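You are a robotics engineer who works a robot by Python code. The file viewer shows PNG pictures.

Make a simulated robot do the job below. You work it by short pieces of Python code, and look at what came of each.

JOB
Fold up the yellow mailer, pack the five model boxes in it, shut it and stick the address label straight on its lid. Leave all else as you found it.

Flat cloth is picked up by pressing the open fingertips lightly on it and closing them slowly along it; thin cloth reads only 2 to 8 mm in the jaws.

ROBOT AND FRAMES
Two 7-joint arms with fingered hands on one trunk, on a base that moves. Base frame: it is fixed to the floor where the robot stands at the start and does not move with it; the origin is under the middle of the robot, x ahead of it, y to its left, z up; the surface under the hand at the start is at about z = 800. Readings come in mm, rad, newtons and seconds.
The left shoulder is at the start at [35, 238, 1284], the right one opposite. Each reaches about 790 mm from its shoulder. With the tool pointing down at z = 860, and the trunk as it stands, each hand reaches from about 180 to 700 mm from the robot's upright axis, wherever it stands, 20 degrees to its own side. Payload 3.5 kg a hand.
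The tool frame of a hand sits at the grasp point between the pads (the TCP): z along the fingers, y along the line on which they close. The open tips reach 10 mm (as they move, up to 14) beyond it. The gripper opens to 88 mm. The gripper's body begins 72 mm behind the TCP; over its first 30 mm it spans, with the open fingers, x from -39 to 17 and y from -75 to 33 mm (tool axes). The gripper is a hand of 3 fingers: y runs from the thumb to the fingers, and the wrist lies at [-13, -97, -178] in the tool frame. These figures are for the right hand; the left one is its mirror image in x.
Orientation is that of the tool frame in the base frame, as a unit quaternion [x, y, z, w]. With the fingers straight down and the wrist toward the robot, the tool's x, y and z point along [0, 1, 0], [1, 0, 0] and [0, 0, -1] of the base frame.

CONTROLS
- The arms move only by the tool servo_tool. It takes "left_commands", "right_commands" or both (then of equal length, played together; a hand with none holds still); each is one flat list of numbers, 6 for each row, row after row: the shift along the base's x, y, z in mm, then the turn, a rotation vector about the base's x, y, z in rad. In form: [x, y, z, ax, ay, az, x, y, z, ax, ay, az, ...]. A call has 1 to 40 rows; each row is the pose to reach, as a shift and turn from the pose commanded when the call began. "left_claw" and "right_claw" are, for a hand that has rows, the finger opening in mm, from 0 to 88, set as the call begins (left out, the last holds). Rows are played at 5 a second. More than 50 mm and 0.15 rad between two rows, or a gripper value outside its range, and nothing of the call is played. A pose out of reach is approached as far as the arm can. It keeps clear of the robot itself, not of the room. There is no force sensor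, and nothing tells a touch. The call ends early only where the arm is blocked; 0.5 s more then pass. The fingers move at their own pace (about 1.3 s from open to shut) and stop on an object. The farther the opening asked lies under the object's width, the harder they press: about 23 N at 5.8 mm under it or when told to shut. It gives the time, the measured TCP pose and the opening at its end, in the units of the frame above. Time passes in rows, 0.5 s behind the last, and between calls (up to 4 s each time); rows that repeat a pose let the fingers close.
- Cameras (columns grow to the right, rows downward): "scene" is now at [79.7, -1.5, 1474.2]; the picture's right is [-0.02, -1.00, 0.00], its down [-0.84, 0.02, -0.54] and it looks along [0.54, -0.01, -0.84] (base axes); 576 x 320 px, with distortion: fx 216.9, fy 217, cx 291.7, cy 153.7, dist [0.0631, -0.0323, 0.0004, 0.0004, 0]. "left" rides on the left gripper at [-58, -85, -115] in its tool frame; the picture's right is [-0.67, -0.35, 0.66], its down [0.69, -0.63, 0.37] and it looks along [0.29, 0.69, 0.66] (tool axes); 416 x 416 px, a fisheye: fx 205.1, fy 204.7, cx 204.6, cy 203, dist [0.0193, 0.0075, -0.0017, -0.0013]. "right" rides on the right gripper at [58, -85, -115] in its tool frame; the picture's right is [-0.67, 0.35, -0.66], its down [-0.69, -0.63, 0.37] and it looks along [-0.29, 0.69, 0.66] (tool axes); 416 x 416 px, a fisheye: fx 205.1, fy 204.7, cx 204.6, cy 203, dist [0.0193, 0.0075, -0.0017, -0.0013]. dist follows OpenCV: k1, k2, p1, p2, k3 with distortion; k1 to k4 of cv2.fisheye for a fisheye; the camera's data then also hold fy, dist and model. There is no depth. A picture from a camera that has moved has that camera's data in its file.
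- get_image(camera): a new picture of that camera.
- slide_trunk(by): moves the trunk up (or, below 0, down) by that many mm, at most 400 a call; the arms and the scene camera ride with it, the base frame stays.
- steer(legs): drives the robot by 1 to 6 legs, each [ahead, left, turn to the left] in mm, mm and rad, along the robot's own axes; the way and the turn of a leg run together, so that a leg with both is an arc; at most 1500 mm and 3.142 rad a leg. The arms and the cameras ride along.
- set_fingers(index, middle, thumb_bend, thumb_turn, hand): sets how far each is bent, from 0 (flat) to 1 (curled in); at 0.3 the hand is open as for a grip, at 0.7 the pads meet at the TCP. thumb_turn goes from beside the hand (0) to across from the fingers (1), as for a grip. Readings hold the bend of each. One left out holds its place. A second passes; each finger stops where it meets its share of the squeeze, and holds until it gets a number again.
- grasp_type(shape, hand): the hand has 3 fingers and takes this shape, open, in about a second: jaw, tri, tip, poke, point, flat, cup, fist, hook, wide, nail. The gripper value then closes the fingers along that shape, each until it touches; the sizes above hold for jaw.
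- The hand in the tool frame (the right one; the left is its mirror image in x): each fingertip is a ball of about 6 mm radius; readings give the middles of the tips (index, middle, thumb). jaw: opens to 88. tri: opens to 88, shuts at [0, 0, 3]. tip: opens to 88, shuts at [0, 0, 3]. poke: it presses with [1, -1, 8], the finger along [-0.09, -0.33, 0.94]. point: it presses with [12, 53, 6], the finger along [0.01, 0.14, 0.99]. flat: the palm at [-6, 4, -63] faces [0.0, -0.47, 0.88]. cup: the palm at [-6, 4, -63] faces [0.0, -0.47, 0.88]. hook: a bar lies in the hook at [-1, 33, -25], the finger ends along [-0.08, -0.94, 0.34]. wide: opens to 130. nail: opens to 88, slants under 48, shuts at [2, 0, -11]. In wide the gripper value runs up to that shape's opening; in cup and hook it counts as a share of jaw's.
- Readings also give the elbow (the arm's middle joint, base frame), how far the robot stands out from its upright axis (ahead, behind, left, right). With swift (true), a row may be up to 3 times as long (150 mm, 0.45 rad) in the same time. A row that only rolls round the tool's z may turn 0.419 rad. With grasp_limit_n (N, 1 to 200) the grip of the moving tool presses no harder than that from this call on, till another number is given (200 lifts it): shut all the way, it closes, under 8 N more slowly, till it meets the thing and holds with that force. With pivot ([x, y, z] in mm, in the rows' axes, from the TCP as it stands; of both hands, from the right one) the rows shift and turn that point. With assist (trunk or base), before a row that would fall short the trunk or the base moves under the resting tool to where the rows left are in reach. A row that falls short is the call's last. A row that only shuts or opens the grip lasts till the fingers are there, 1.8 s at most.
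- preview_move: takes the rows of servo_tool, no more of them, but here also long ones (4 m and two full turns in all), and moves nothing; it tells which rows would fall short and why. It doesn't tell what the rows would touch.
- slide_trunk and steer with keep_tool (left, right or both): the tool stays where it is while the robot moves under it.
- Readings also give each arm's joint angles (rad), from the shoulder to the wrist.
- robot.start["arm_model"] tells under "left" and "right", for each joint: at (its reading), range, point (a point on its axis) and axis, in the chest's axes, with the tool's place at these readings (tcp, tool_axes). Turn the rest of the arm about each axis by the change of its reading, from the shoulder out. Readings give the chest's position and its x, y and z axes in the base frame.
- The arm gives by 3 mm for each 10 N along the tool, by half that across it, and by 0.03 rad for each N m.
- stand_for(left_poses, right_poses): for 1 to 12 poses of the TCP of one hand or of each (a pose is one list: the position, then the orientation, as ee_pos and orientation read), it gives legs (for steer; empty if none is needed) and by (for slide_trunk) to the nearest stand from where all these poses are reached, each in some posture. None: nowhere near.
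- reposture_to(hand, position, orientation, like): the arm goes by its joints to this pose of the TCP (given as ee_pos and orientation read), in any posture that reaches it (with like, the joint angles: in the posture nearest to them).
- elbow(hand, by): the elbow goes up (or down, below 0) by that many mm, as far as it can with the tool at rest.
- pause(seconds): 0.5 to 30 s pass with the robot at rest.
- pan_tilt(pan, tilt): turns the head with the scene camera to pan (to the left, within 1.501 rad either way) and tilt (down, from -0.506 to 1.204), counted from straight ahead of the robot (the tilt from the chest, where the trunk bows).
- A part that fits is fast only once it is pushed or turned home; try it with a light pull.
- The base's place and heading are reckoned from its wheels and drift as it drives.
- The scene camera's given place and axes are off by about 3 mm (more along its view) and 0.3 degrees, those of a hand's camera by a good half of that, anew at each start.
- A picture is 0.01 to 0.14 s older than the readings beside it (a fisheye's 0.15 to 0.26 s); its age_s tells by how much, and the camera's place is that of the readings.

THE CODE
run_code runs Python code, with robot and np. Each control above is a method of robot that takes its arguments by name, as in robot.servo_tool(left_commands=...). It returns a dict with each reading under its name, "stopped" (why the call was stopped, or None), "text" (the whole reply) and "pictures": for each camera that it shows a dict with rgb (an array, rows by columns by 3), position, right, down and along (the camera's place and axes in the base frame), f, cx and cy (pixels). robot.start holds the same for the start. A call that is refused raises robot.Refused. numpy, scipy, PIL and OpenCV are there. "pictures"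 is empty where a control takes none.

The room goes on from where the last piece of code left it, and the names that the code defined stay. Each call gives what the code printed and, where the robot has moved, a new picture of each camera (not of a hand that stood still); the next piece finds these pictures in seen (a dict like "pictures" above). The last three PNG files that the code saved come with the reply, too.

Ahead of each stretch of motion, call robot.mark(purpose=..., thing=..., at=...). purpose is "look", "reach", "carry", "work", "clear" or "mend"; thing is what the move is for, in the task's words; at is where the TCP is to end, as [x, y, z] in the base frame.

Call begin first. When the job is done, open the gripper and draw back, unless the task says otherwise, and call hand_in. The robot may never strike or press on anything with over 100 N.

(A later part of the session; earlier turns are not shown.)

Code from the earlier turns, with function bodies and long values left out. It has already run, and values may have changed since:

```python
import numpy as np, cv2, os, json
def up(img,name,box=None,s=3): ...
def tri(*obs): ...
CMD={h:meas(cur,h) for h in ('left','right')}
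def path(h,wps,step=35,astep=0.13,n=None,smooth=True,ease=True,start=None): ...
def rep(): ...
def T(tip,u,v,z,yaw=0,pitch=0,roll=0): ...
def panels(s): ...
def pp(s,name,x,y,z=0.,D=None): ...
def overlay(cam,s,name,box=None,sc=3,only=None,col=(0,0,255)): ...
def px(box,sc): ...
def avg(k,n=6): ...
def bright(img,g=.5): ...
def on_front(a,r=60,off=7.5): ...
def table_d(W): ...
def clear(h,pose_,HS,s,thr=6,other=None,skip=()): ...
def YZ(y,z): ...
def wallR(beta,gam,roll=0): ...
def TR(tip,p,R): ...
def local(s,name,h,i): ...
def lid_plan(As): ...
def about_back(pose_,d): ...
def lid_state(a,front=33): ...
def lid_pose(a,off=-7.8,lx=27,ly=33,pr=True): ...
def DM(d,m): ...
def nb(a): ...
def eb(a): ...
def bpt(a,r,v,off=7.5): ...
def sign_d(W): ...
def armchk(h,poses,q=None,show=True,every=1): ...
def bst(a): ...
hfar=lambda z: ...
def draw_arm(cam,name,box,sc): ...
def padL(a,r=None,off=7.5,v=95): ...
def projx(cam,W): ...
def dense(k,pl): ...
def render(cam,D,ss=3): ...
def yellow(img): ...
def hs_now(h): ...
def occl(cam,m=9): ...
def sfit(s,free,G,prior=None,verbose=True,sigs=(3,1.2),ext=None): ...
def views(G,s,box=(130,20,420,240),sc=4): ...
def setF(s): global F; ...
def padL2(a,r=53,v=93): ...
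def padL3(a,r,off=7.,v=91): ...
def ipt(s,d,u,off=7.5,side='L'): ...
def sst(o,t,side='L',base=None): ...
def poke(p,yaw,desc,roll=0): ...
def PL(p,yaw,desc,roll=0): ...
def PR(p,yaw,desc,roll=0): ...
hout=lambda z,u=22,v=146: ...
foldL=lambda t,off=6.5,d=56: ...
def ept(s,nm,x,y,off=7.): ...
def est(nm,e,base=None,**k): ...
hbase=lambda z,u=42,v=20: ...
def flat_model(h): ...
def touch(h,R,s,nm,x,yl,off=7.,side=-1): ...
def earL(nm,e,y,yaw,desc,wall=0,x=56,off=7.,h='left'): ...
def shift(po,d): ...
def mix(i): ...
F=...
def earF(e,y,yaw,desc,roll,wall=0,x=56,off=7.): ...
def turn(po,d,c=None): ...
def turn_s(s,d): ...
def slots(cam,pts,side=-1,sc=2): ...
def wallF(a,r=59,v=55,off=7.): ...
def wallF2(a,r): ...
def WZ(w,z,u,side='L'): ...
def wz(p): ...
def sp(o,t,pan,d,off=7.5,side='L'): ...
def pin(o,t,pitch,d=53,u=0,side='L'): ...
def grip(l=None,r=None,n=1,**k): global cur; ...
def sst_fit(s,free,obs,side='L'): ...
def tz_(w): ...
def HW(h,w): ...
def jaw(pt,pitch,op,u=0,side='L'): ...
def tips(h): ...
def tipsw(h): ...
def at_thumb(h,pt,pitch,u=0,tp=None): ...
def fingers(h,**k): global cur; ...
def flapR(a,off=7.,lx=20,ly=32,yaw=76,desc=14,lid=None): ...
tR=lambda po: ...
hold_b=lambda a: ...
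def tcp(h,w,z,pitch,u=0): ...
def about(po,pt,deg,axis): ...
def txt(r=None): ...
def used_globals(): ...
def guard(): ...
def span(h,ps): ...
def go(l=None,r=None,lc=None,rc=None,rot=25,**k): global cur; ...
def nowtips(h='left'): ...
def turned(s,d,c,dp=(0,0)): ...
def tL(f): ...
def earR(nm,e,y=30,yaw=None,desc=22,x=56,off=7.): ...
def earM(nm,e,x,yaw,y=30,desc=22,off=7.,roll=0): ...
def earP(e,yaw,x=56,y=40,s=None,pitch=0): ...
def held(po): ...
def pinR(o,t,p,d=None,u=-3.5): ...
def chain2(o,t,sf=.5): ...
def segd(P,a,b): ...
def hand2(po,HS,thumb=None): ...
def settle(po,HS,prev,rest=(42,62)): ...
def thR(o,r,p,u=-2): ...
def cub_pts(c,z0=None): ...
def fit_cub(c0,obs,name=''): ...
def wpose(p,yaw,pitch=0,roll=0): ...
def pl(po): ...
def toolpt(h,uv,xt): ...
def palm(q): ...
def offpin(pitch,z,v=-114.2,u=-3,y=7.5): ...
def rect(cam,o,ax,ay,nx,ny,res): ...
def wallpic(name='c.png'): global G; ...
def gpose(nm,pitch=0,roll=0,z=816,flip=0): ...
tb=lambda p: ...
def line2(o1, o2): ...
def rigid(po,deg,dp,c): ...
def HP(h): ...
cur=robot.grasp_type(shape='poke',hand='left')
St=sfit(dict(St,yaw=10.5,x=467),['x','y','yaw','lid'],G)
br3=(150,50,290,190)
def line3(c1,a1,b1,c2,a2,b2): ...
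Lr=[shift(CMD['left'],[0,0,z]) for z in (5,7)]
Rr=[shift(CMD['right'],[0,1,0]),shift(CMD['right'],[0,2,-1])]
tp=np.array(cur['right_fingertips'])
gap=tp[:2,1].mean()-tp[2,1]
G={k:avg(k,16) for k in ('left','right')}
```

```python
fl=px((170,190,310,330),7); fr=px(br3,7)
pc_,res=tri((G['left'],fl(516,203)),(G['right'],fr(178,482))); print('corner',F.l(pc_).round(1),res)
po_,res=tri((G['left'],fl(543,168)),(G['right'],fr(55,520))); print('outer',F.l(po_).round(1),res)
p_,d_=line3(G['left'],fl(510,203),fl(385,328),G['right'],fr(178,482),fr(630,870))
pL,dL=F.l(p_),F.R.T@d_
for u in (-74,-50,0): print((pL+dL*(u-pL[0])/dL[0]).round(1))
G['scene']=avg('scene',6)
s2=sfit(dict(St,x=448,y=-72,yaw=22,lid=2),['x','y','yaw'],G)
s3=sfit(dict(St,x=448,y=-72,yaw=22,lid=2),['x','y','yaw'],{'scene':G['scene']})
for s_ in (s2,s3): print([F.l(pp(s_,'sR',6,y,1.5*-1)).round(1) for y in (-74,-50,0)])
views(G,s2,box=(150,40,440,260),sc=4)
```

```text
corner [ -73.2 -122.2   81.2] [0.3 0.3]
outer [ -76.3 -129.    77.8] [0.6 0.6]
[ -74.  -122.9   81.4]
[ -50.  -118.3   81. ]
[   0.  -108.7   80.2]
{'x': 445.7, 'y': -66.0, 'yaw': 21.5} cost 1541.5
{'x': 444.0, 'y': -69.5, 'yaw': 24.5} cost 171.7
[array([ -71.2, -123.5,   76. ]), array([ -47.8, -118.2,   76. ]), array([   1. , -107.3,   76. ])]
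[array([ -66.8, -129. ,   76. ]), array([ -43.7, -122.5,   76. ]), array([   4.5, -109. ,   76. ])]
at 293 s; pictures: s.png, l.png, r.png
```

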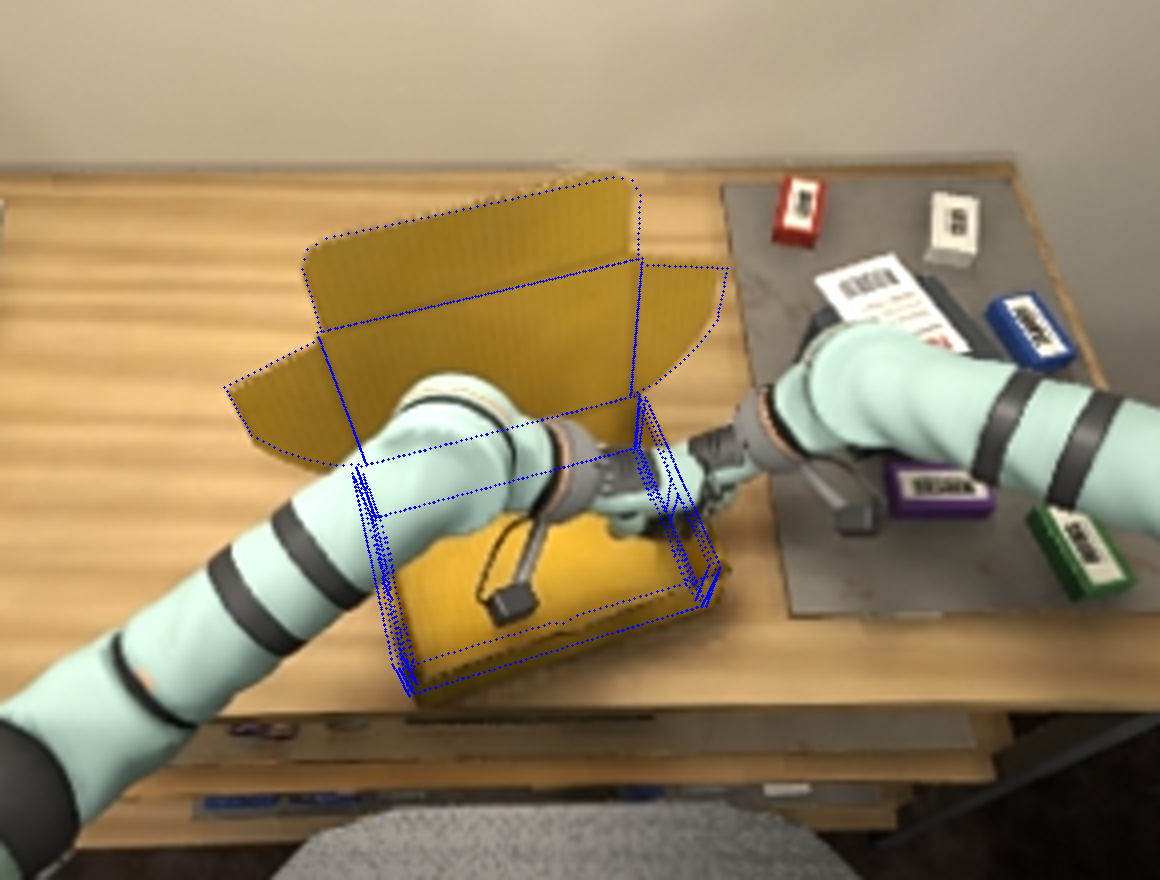

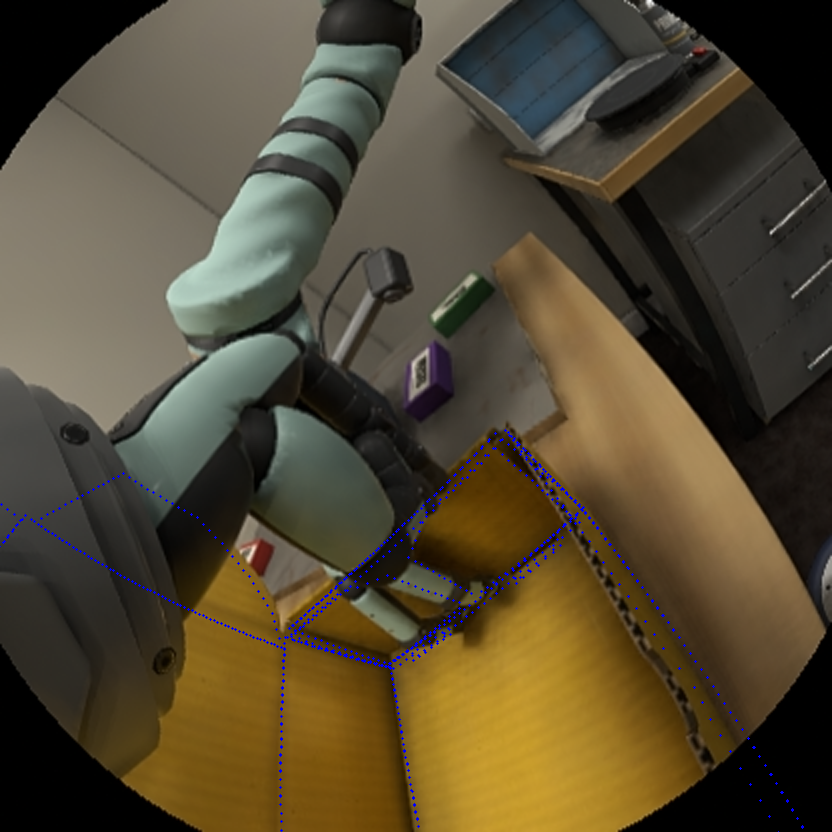

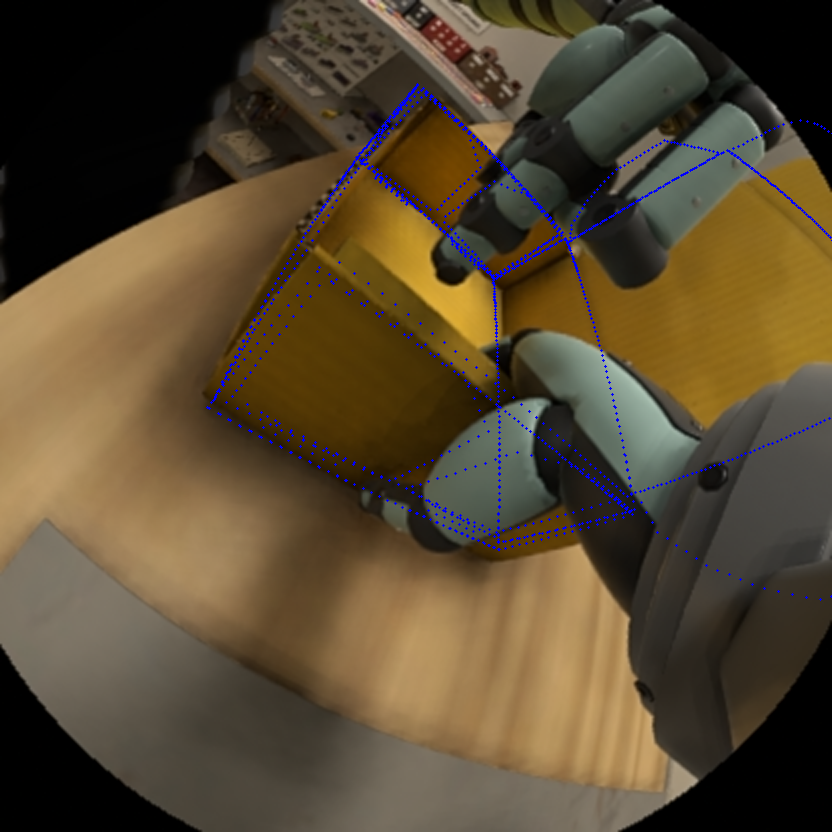

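```python
tipP=[-2,0.4,2.2]
a_=T(tipP,-55,-118.8,90,-78,22,-4); b_=T(tipP,-55,-119.2,84,-78,22,-4); c2=T(tipP,-55,-119.6,63,-78,22,-4)
print(clear('left',b_,HP('left'),s2,6,other=(CMD['right'],HW('right',8))))
Lr=[a_,b_]+path('left',[c2],n=5,ease=False,start=b_)
Rr=[CMD['right']]*2+[shift(CMD['right'],[0,0,-z]) for z in (1.5,3,4.5,6,6.5)]
robot.mark(purpose='work',thing='top of the right inner wall of the yellow mailer',at=[float(v) for v in c2[0]])
go(Lr,Rr)
print(cur['left_fingertips'],cur['left_bend'],cur['right_fingertips'])
G={k:avg(k,12) for k in ('left','right')}
up(bright(G['right']['rgb'],.7),'r.png',br3,7)
up(bright(G['left']['rgb'],.6),'l.png',(170,190,310,330),7)
```

```text
{'ix2-sR-': 1.5, 'ix2-iR+': 3.0, 'ix2-oR+': 4.0, 'ix2-eFR+': 4.5, 'HAND mi0/palm': 12.0}
left 7 rows, span 30 mm 6 deg
right 7 rows, span 6 mm 0 deg
left t 294.6 tcp [ -53.1 -119.1   81.1] err [ 0.1 -1.1 16.4] rot [-0.025 -0.012 -0.   ] w 0.0 tips [[-52.1, -128.3, 79.7], [-47.5, -99.1, 116.3], [-59.2, -103.0, 113.1]] elbow [197.8, 170.4, 975.8]
right t 294.6 tcp [  -5.3 -116.6   12.5] err [-0.1 -0.5  5.4] rot [ 0.007 -0.002 -0.002] w 10.2 tips [[-12.2, -109.5, 11.0], [4.7, -106.5, 12.2], [-3.5, -126.2, 11.1]] elbow [333.7, -495.4, 1080.0]
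[[-0.9, 7.9, 5.0], [7.3, -2.6, -40.1], [-4.7, -2.9, -35.9]] [0.62, 0.93, 1.0, 1.0] [[7.4, 6.5, 1.8], [-9.2, 10.7, 0.8], [-2.5, -9.5, 1.0]]
at 295 s; pictures: scene, left, r.png, l.png
```

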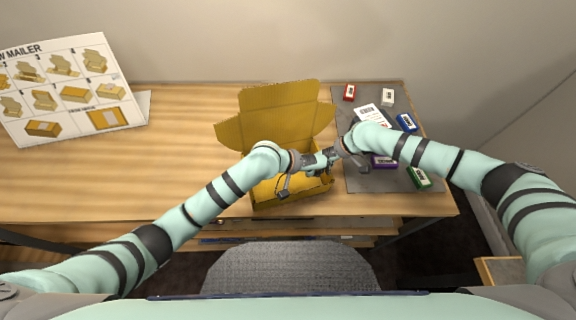

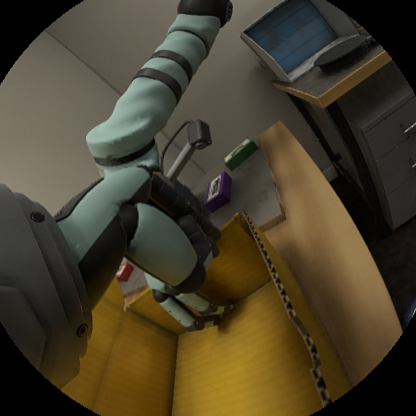

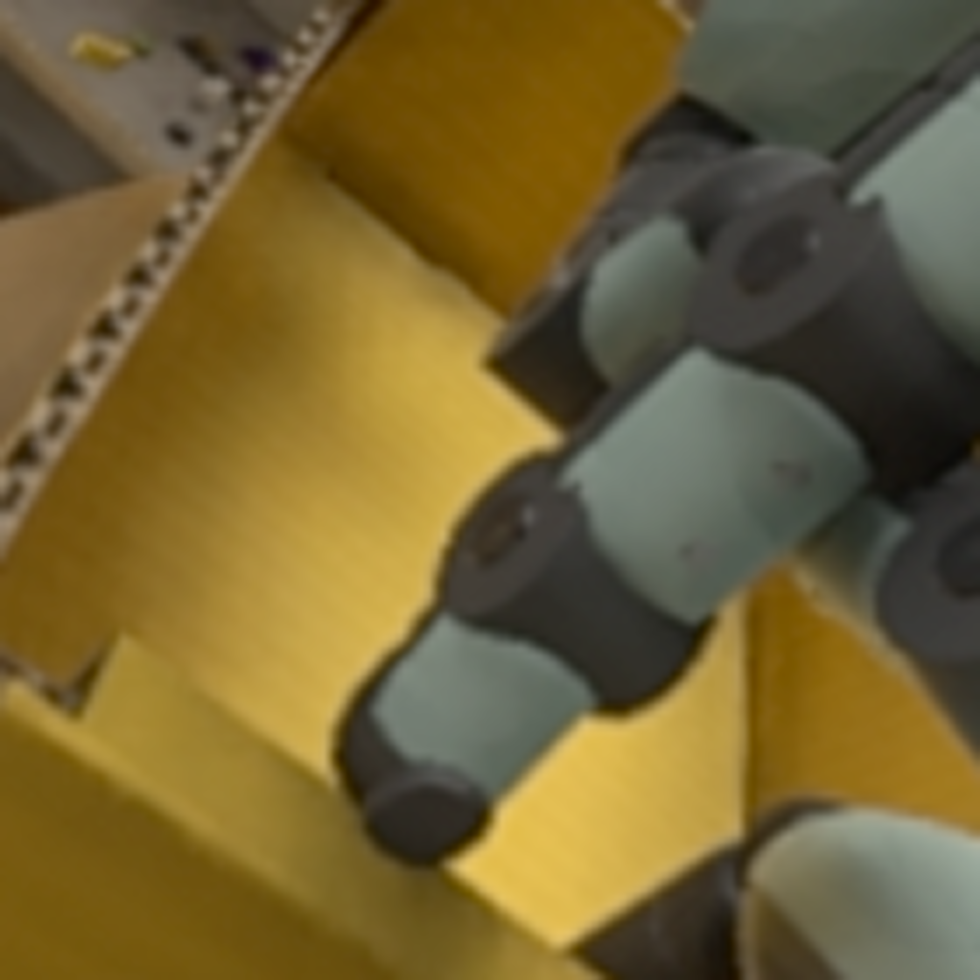

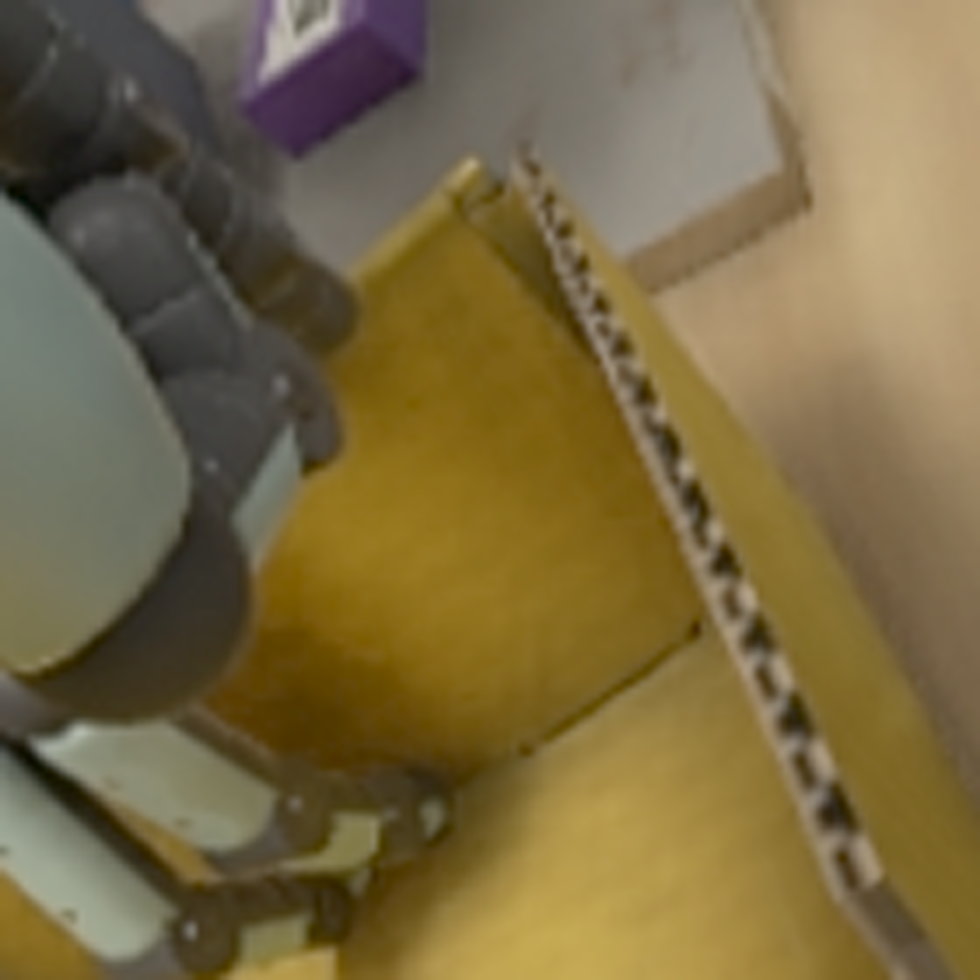

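```python
G['scene']=avg('scene',6)
s3=sfit(dict(s2,lid=2,rx=0,ry=0,dz=0),['x','y','yaw','rx','dz','back'],G)
views(G,s3,box=(150,40,440,260),sc=4)
```

```text
{'x': 445.5, 'y': -70.1, 'yaw': 21.7, 'rx': 5.5, 'dz': 10.0, 'back': 85.1} cost 929.6
at 295 s; pictures: s.png, l.png, r.png
```

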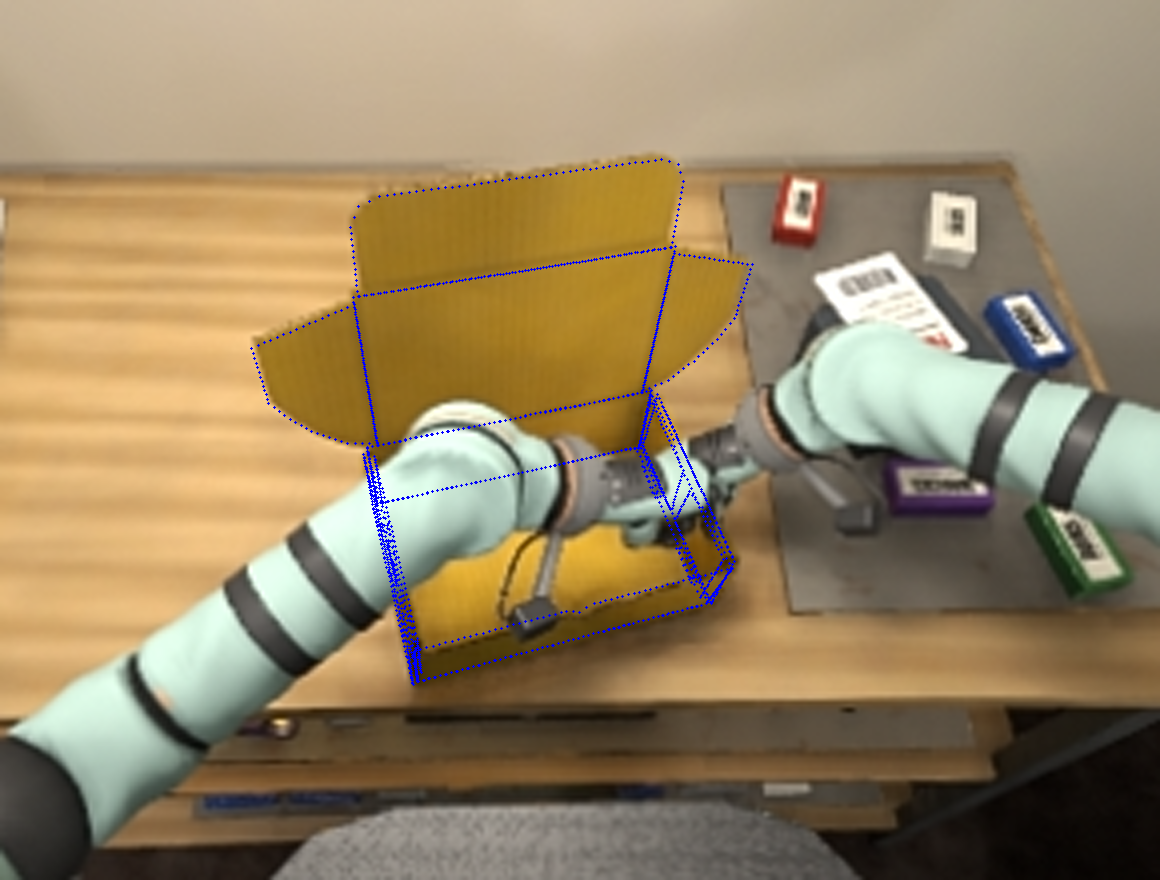

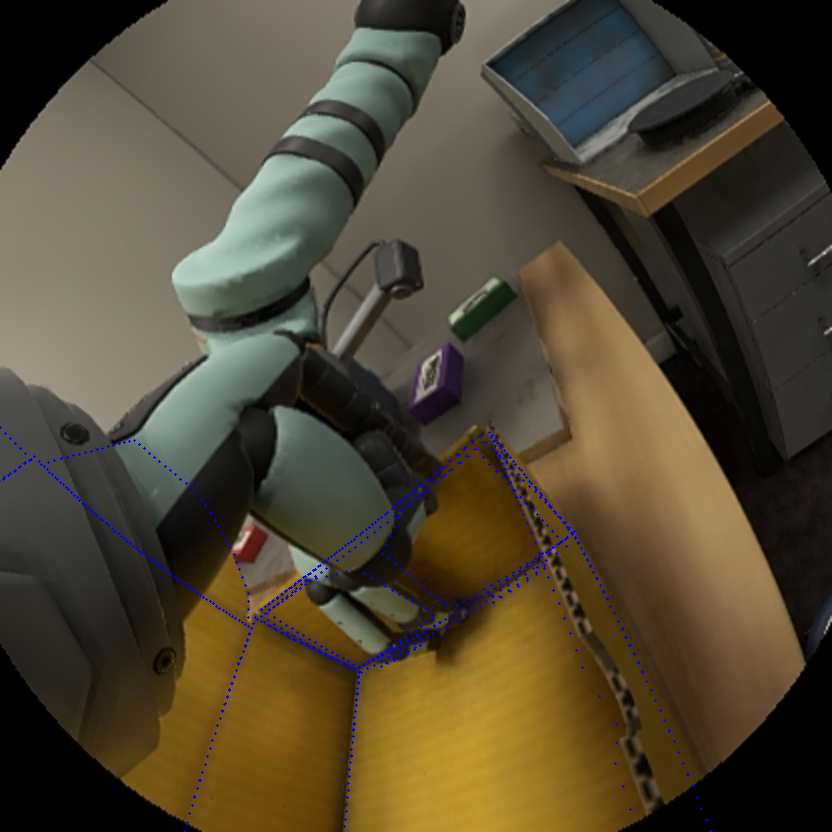

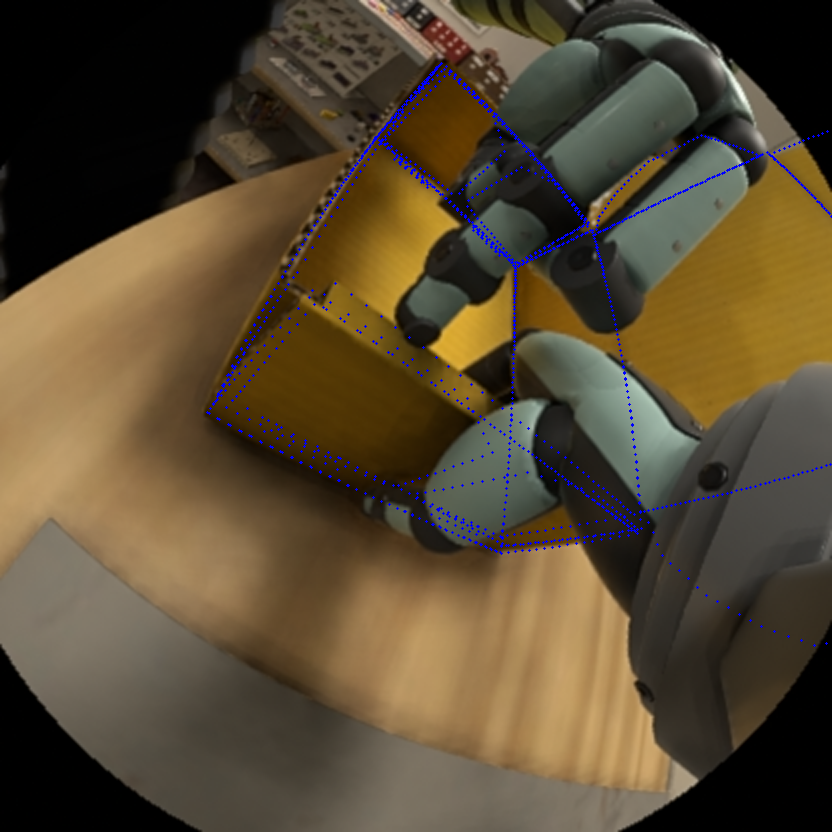

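```python
G={k:avg(k,16) for k in ('left','right')}
bl4=(215,200,265,250); br4=(135,125,185,175)
up(bright(G['right']['rgb'],.7),'r.png',br4,18); up(bright(G['left']['rgb'],.6),'l.png',bl4,18)
up(bright(G['left']['rgb'],.6),'c.png',(225,262,285,312),18)
```

```text
at 295 s; pictures: r.png, l.png, c.png
```

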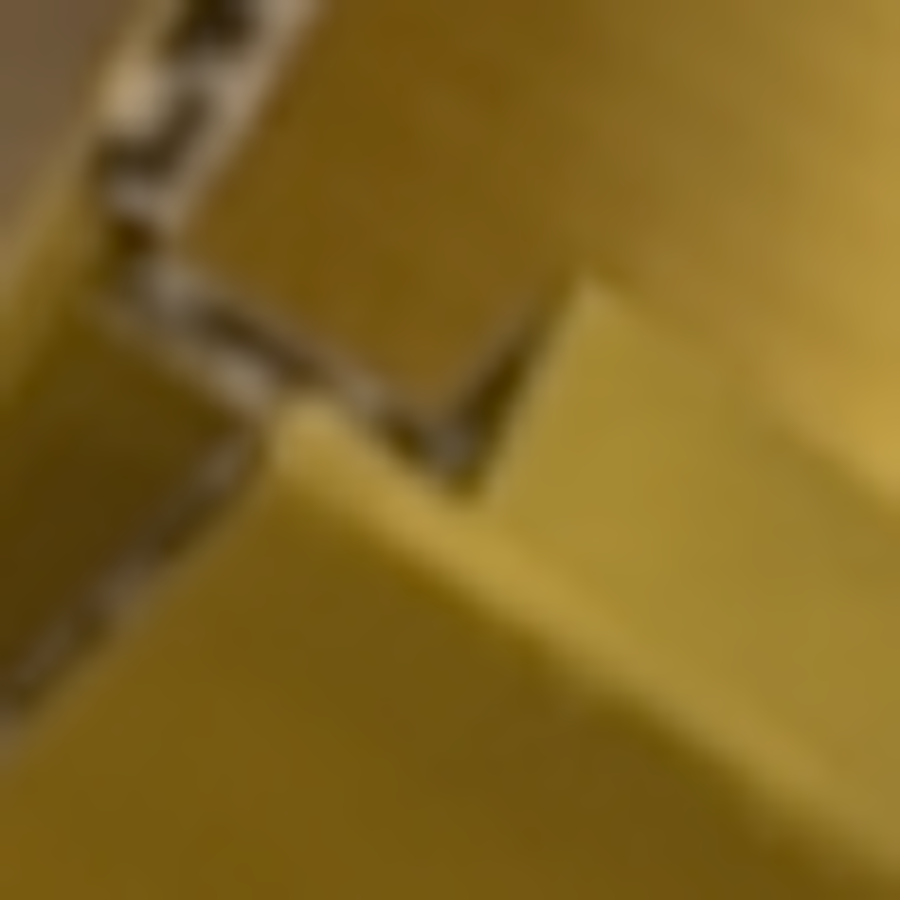

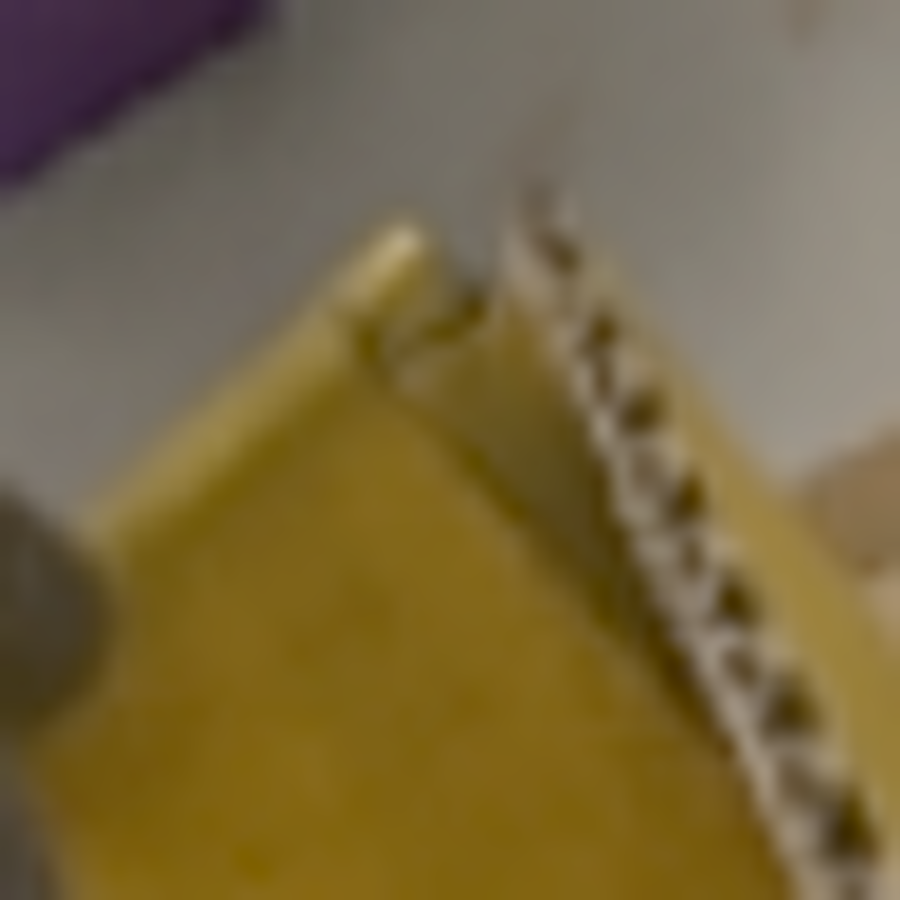

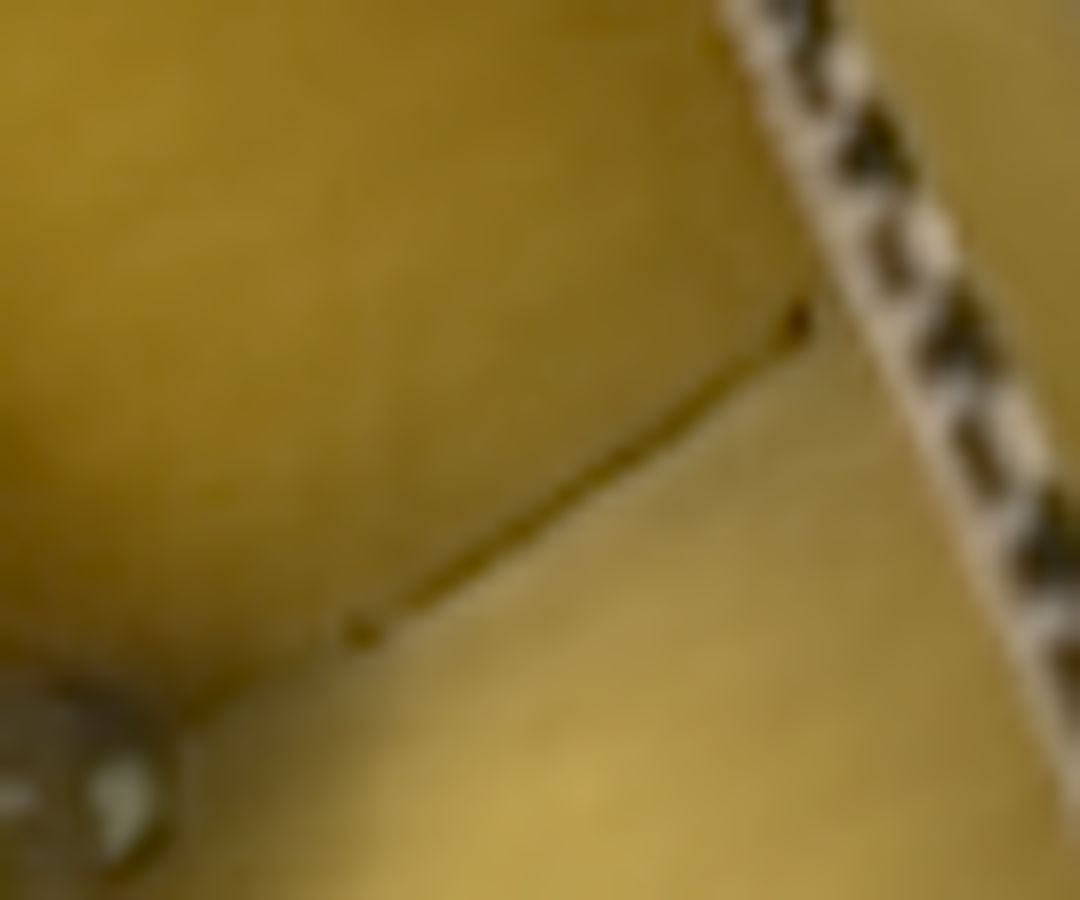

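```python
fl=px(bl4,18); fr=px(br4,18); Mi=np.linalg.inv(panels(s3)['base'][0])
for nm,a,b in (('ridge a',(365,385),(585,270)),('ridge b',(352,340),(585,270)),('outer',(405,222),(275,430)),('front',(540,190),(100,160))):
    p,res=tri((G['left'],fl(*a)),(G['right'],fr(*b))); print(nm,(Mi@np.r_[p,1])[:3].round(1),res)
```

```text
ridge a [ -74.5 -113.    75.7] [0.5 0.5]
ridge b [ -75.  -114.5   77.1] [0.4 0.4]
outer [ -79.  -122.5   76.2] [0.5 0.5]
front [ -84.9 -118.1   75.1] [0.3 0.3]
at 295 s; pictures: none, as the robot has not moved
```

```python
Lr=[T(tipP,-55,v,z,-78,22,-4) for v,z in ((-119,68),(-118,73),(-117,77),(-115,79),(-112,79.5),(-109,79.5),(-107,79.5))]
Rr=[shift(CMD['right'],[0,0,z]) for z in (2,4,5.5,6,6,6,6)]
robot.mark(purpose='mend',thing='yellow mailer, set square again',at=[float(v) for v in Lr[-1][0]])
go(Lr,Rr)
print(cur['left_fingertips'],cur['left_bend'],cur['right_fingertips'])
G={k:avg(k,8) for k in ('scene','left','right')}
s3=sfit(dict(St,lid=2,rx=0,ry=0,dz=0,x=462,yaw=12),['x','y','yaw','rx','dz'],G)
overlay(G['scene'],s3,'s.png',(150,40,440,260),4)
up(bright(G['right']['rgb'],.7),'r.png',br3,7)
up(bright(G['left']['rgb'],.6),'l.png',(170,190,310,330),7)
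```

```text
left 7 rows, span 21 mm 0 deg
right 7 rows, span 6 mm 0 deg
left t 296.6 tcp [ -52.6 -106.2   83.8] err [ 0.6 -0.8  2.6] rot [0.004 0.002 0.   ] w 0.0 tips [[-56.1, -102.3, 81.0], [-46.6, -87.3, 119.5], [-58.8, -92.5, 114.0]] elbow [202.3, 180.6, 981.5]
right t 296.6 tcp [  -5.6 -114.5   13.5] err [-0.3  1.5  0.4] rot [ 0.001 -0.002 -0.002] w 9.6 tips [[-7.6, -105.4, 10.8], [3.1, -106.1, 13.2], [-11.4, -121.3, 12.3]] elbow [333.7, -495.0, 1081.3]
[[-2.4, -5.3, 1.1], [7.3, -2.6, -40.1], [-5.3, -2.6, -33.2]] [0.73, 0.93, 1.0, 1.0] [[2.7, 8.8, 3.0], [-8.1, 9.0, 0.6], [5.3, -7.2, 0.9]]
{'x': 491.3, 'y': -66.6, 'yaw': -3.9, 'rx': -0.9, 'dz': -1.8} cost 406.2
at 297 s; pictures: scene, left, s.png, r.png, l.png
```

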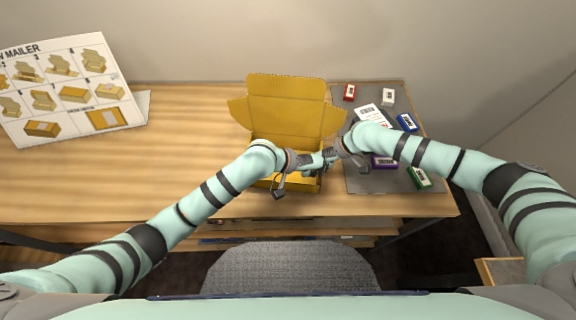

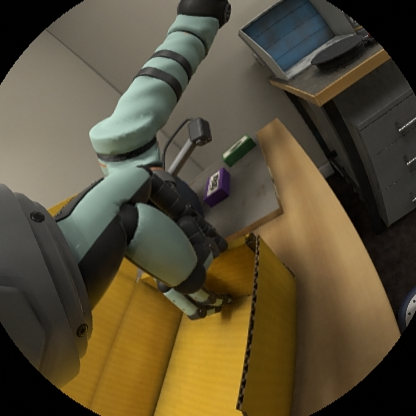

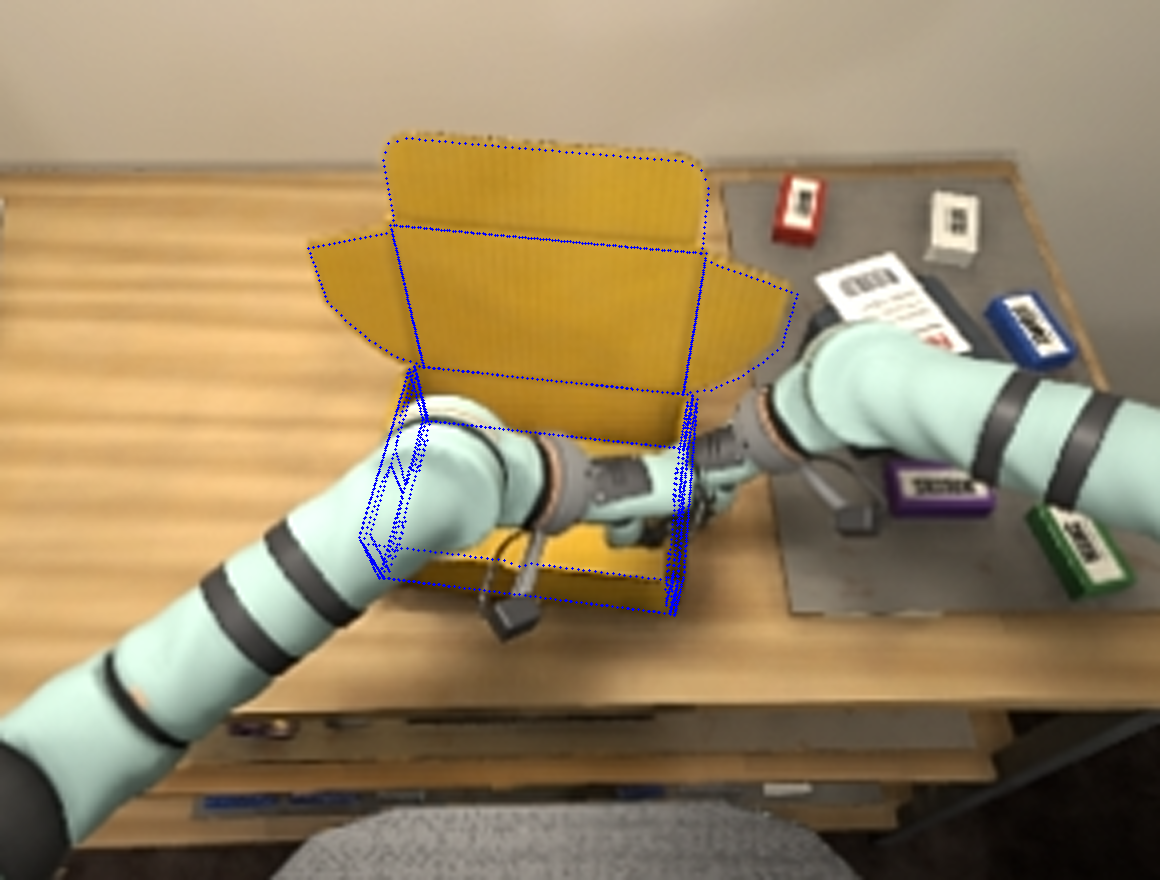

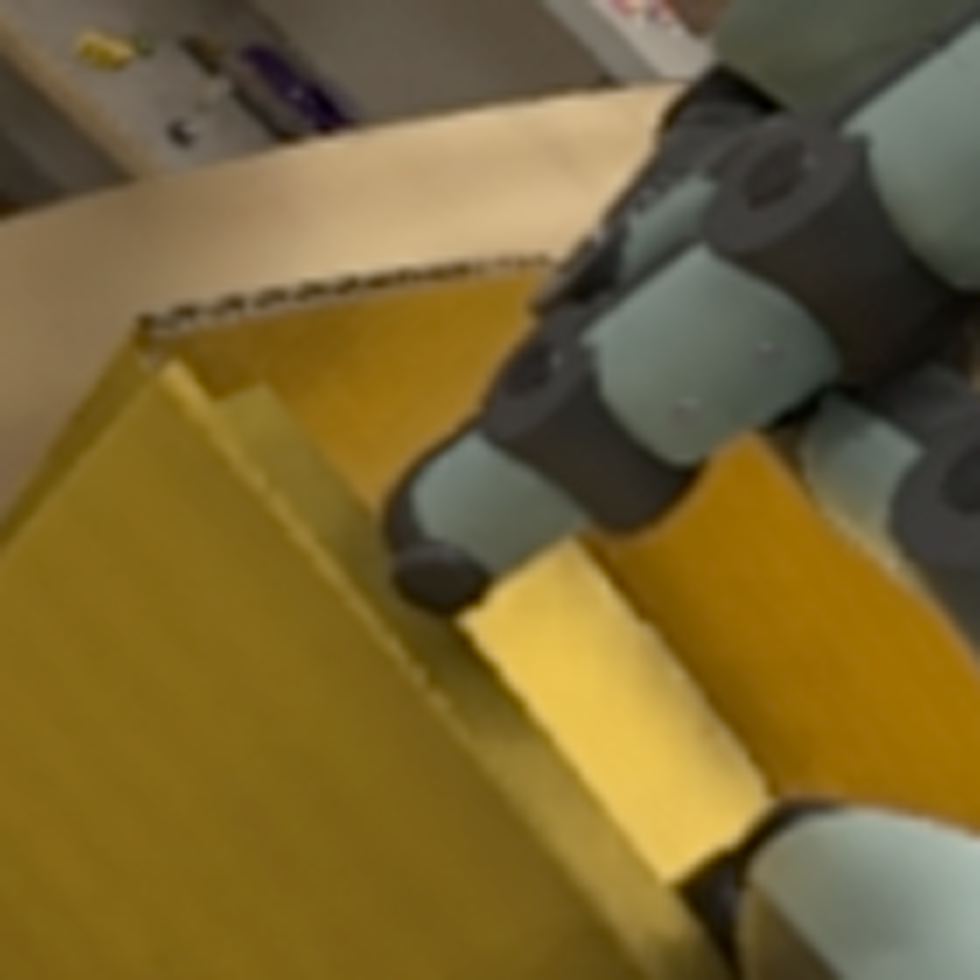

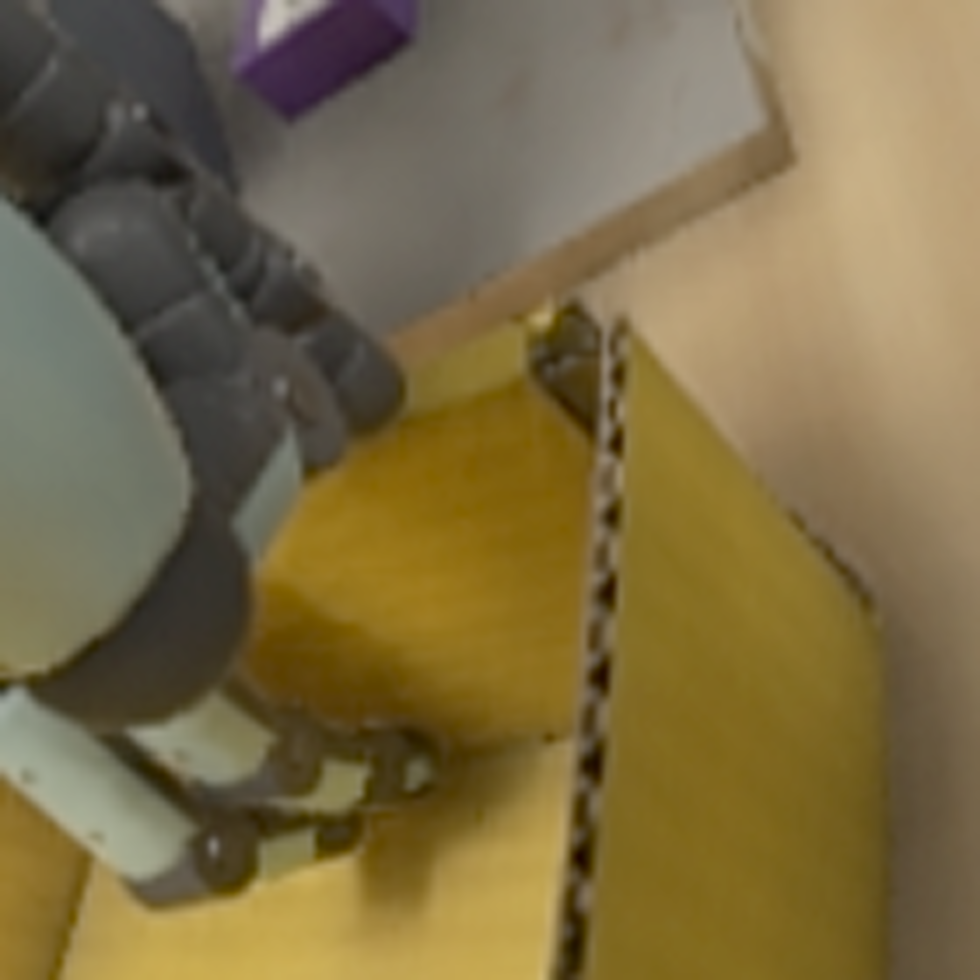

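```python
Lr=[shift(CMD['left'],[0,0,z]) for z in (6,16,24)]
robot.mark(purpose='clear',thing='right wall of the yellow mailer',at=[float(v) for v in CMD['right'][0]])
go(Lr,[CMD['right']]*3,rc=34)
G={k:avg(k,10) for k in ('scene','left','right')}
St=sfit(dict(s3,rx=0,ry=0,dz=0),['x','y','yaw','lid'],G); setF(St); rep()
overlay(G['scene'],St,'s.png',(150,40,440,260),4)
up(bright(G['right']['rgb'],.7),'r.png',br3,7)
up(bright(G['left']['rgb'],.6),'l.png',(150,190,310,350),6)
```

```text
left 3 rows, span 24 mm 0 deg
right 3 rows, span 0 mm 0 deg
left t 297.7 tcp [ -52.7 -106.4  103.9] err [ 0.5 -1.  -1.3] rot [ 0.008  0.001 -0.002] w 0.0 tips [[-53.4, -107.1, 101.5], [-46.7, -87.6, 139.6], [-58.6, -91.9, 135.4]] elbow [210.4, 185.2, 983.7]
right t 297.7 tcp [  -5.3 -114.2   13.7] err [-0.   1.8  0.6] rot [ 0.005  0.    -0.004] w 31.3 tips [[-8.4, -91.5, 11.4], [6.1, -91.9, 11.9], [-8.7, -136.2, 11.1]] elbow [331.1, -498.8, 1081.8]
{'x': 490.5, 'y': -65.9, 'yaw': -3.2, 'lid': 2.3} cost 378.1
left t 297.7 tcp [ -50.6 -114.9  103.9] err [ 0.7 -0.9 -1.3] rot [ 0.007  0.003 -0.002] w 0.0 tips [[-51.1, -115.7, 101.5], [-48.6, -95.3, 139.6], [-59.4, -101.9, 135.4]] elbow [210.4, 185.2, 983.7]
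right t 297.7 tcp [  -2.6 -112.8   13.7] err [-0.4  1.7  0.6] rot [ 0.005  0.001 -0.004] w 31.3 tips [[-10.3, -91.2, 11.4], [3.9, -88.6, 11.9], [-1.4, -134.9, 11.1]] elbow [331.1, -498.8, 1081.8]
at 298 s; pictures: scene, right, left, s.png, r.png, l.png
```

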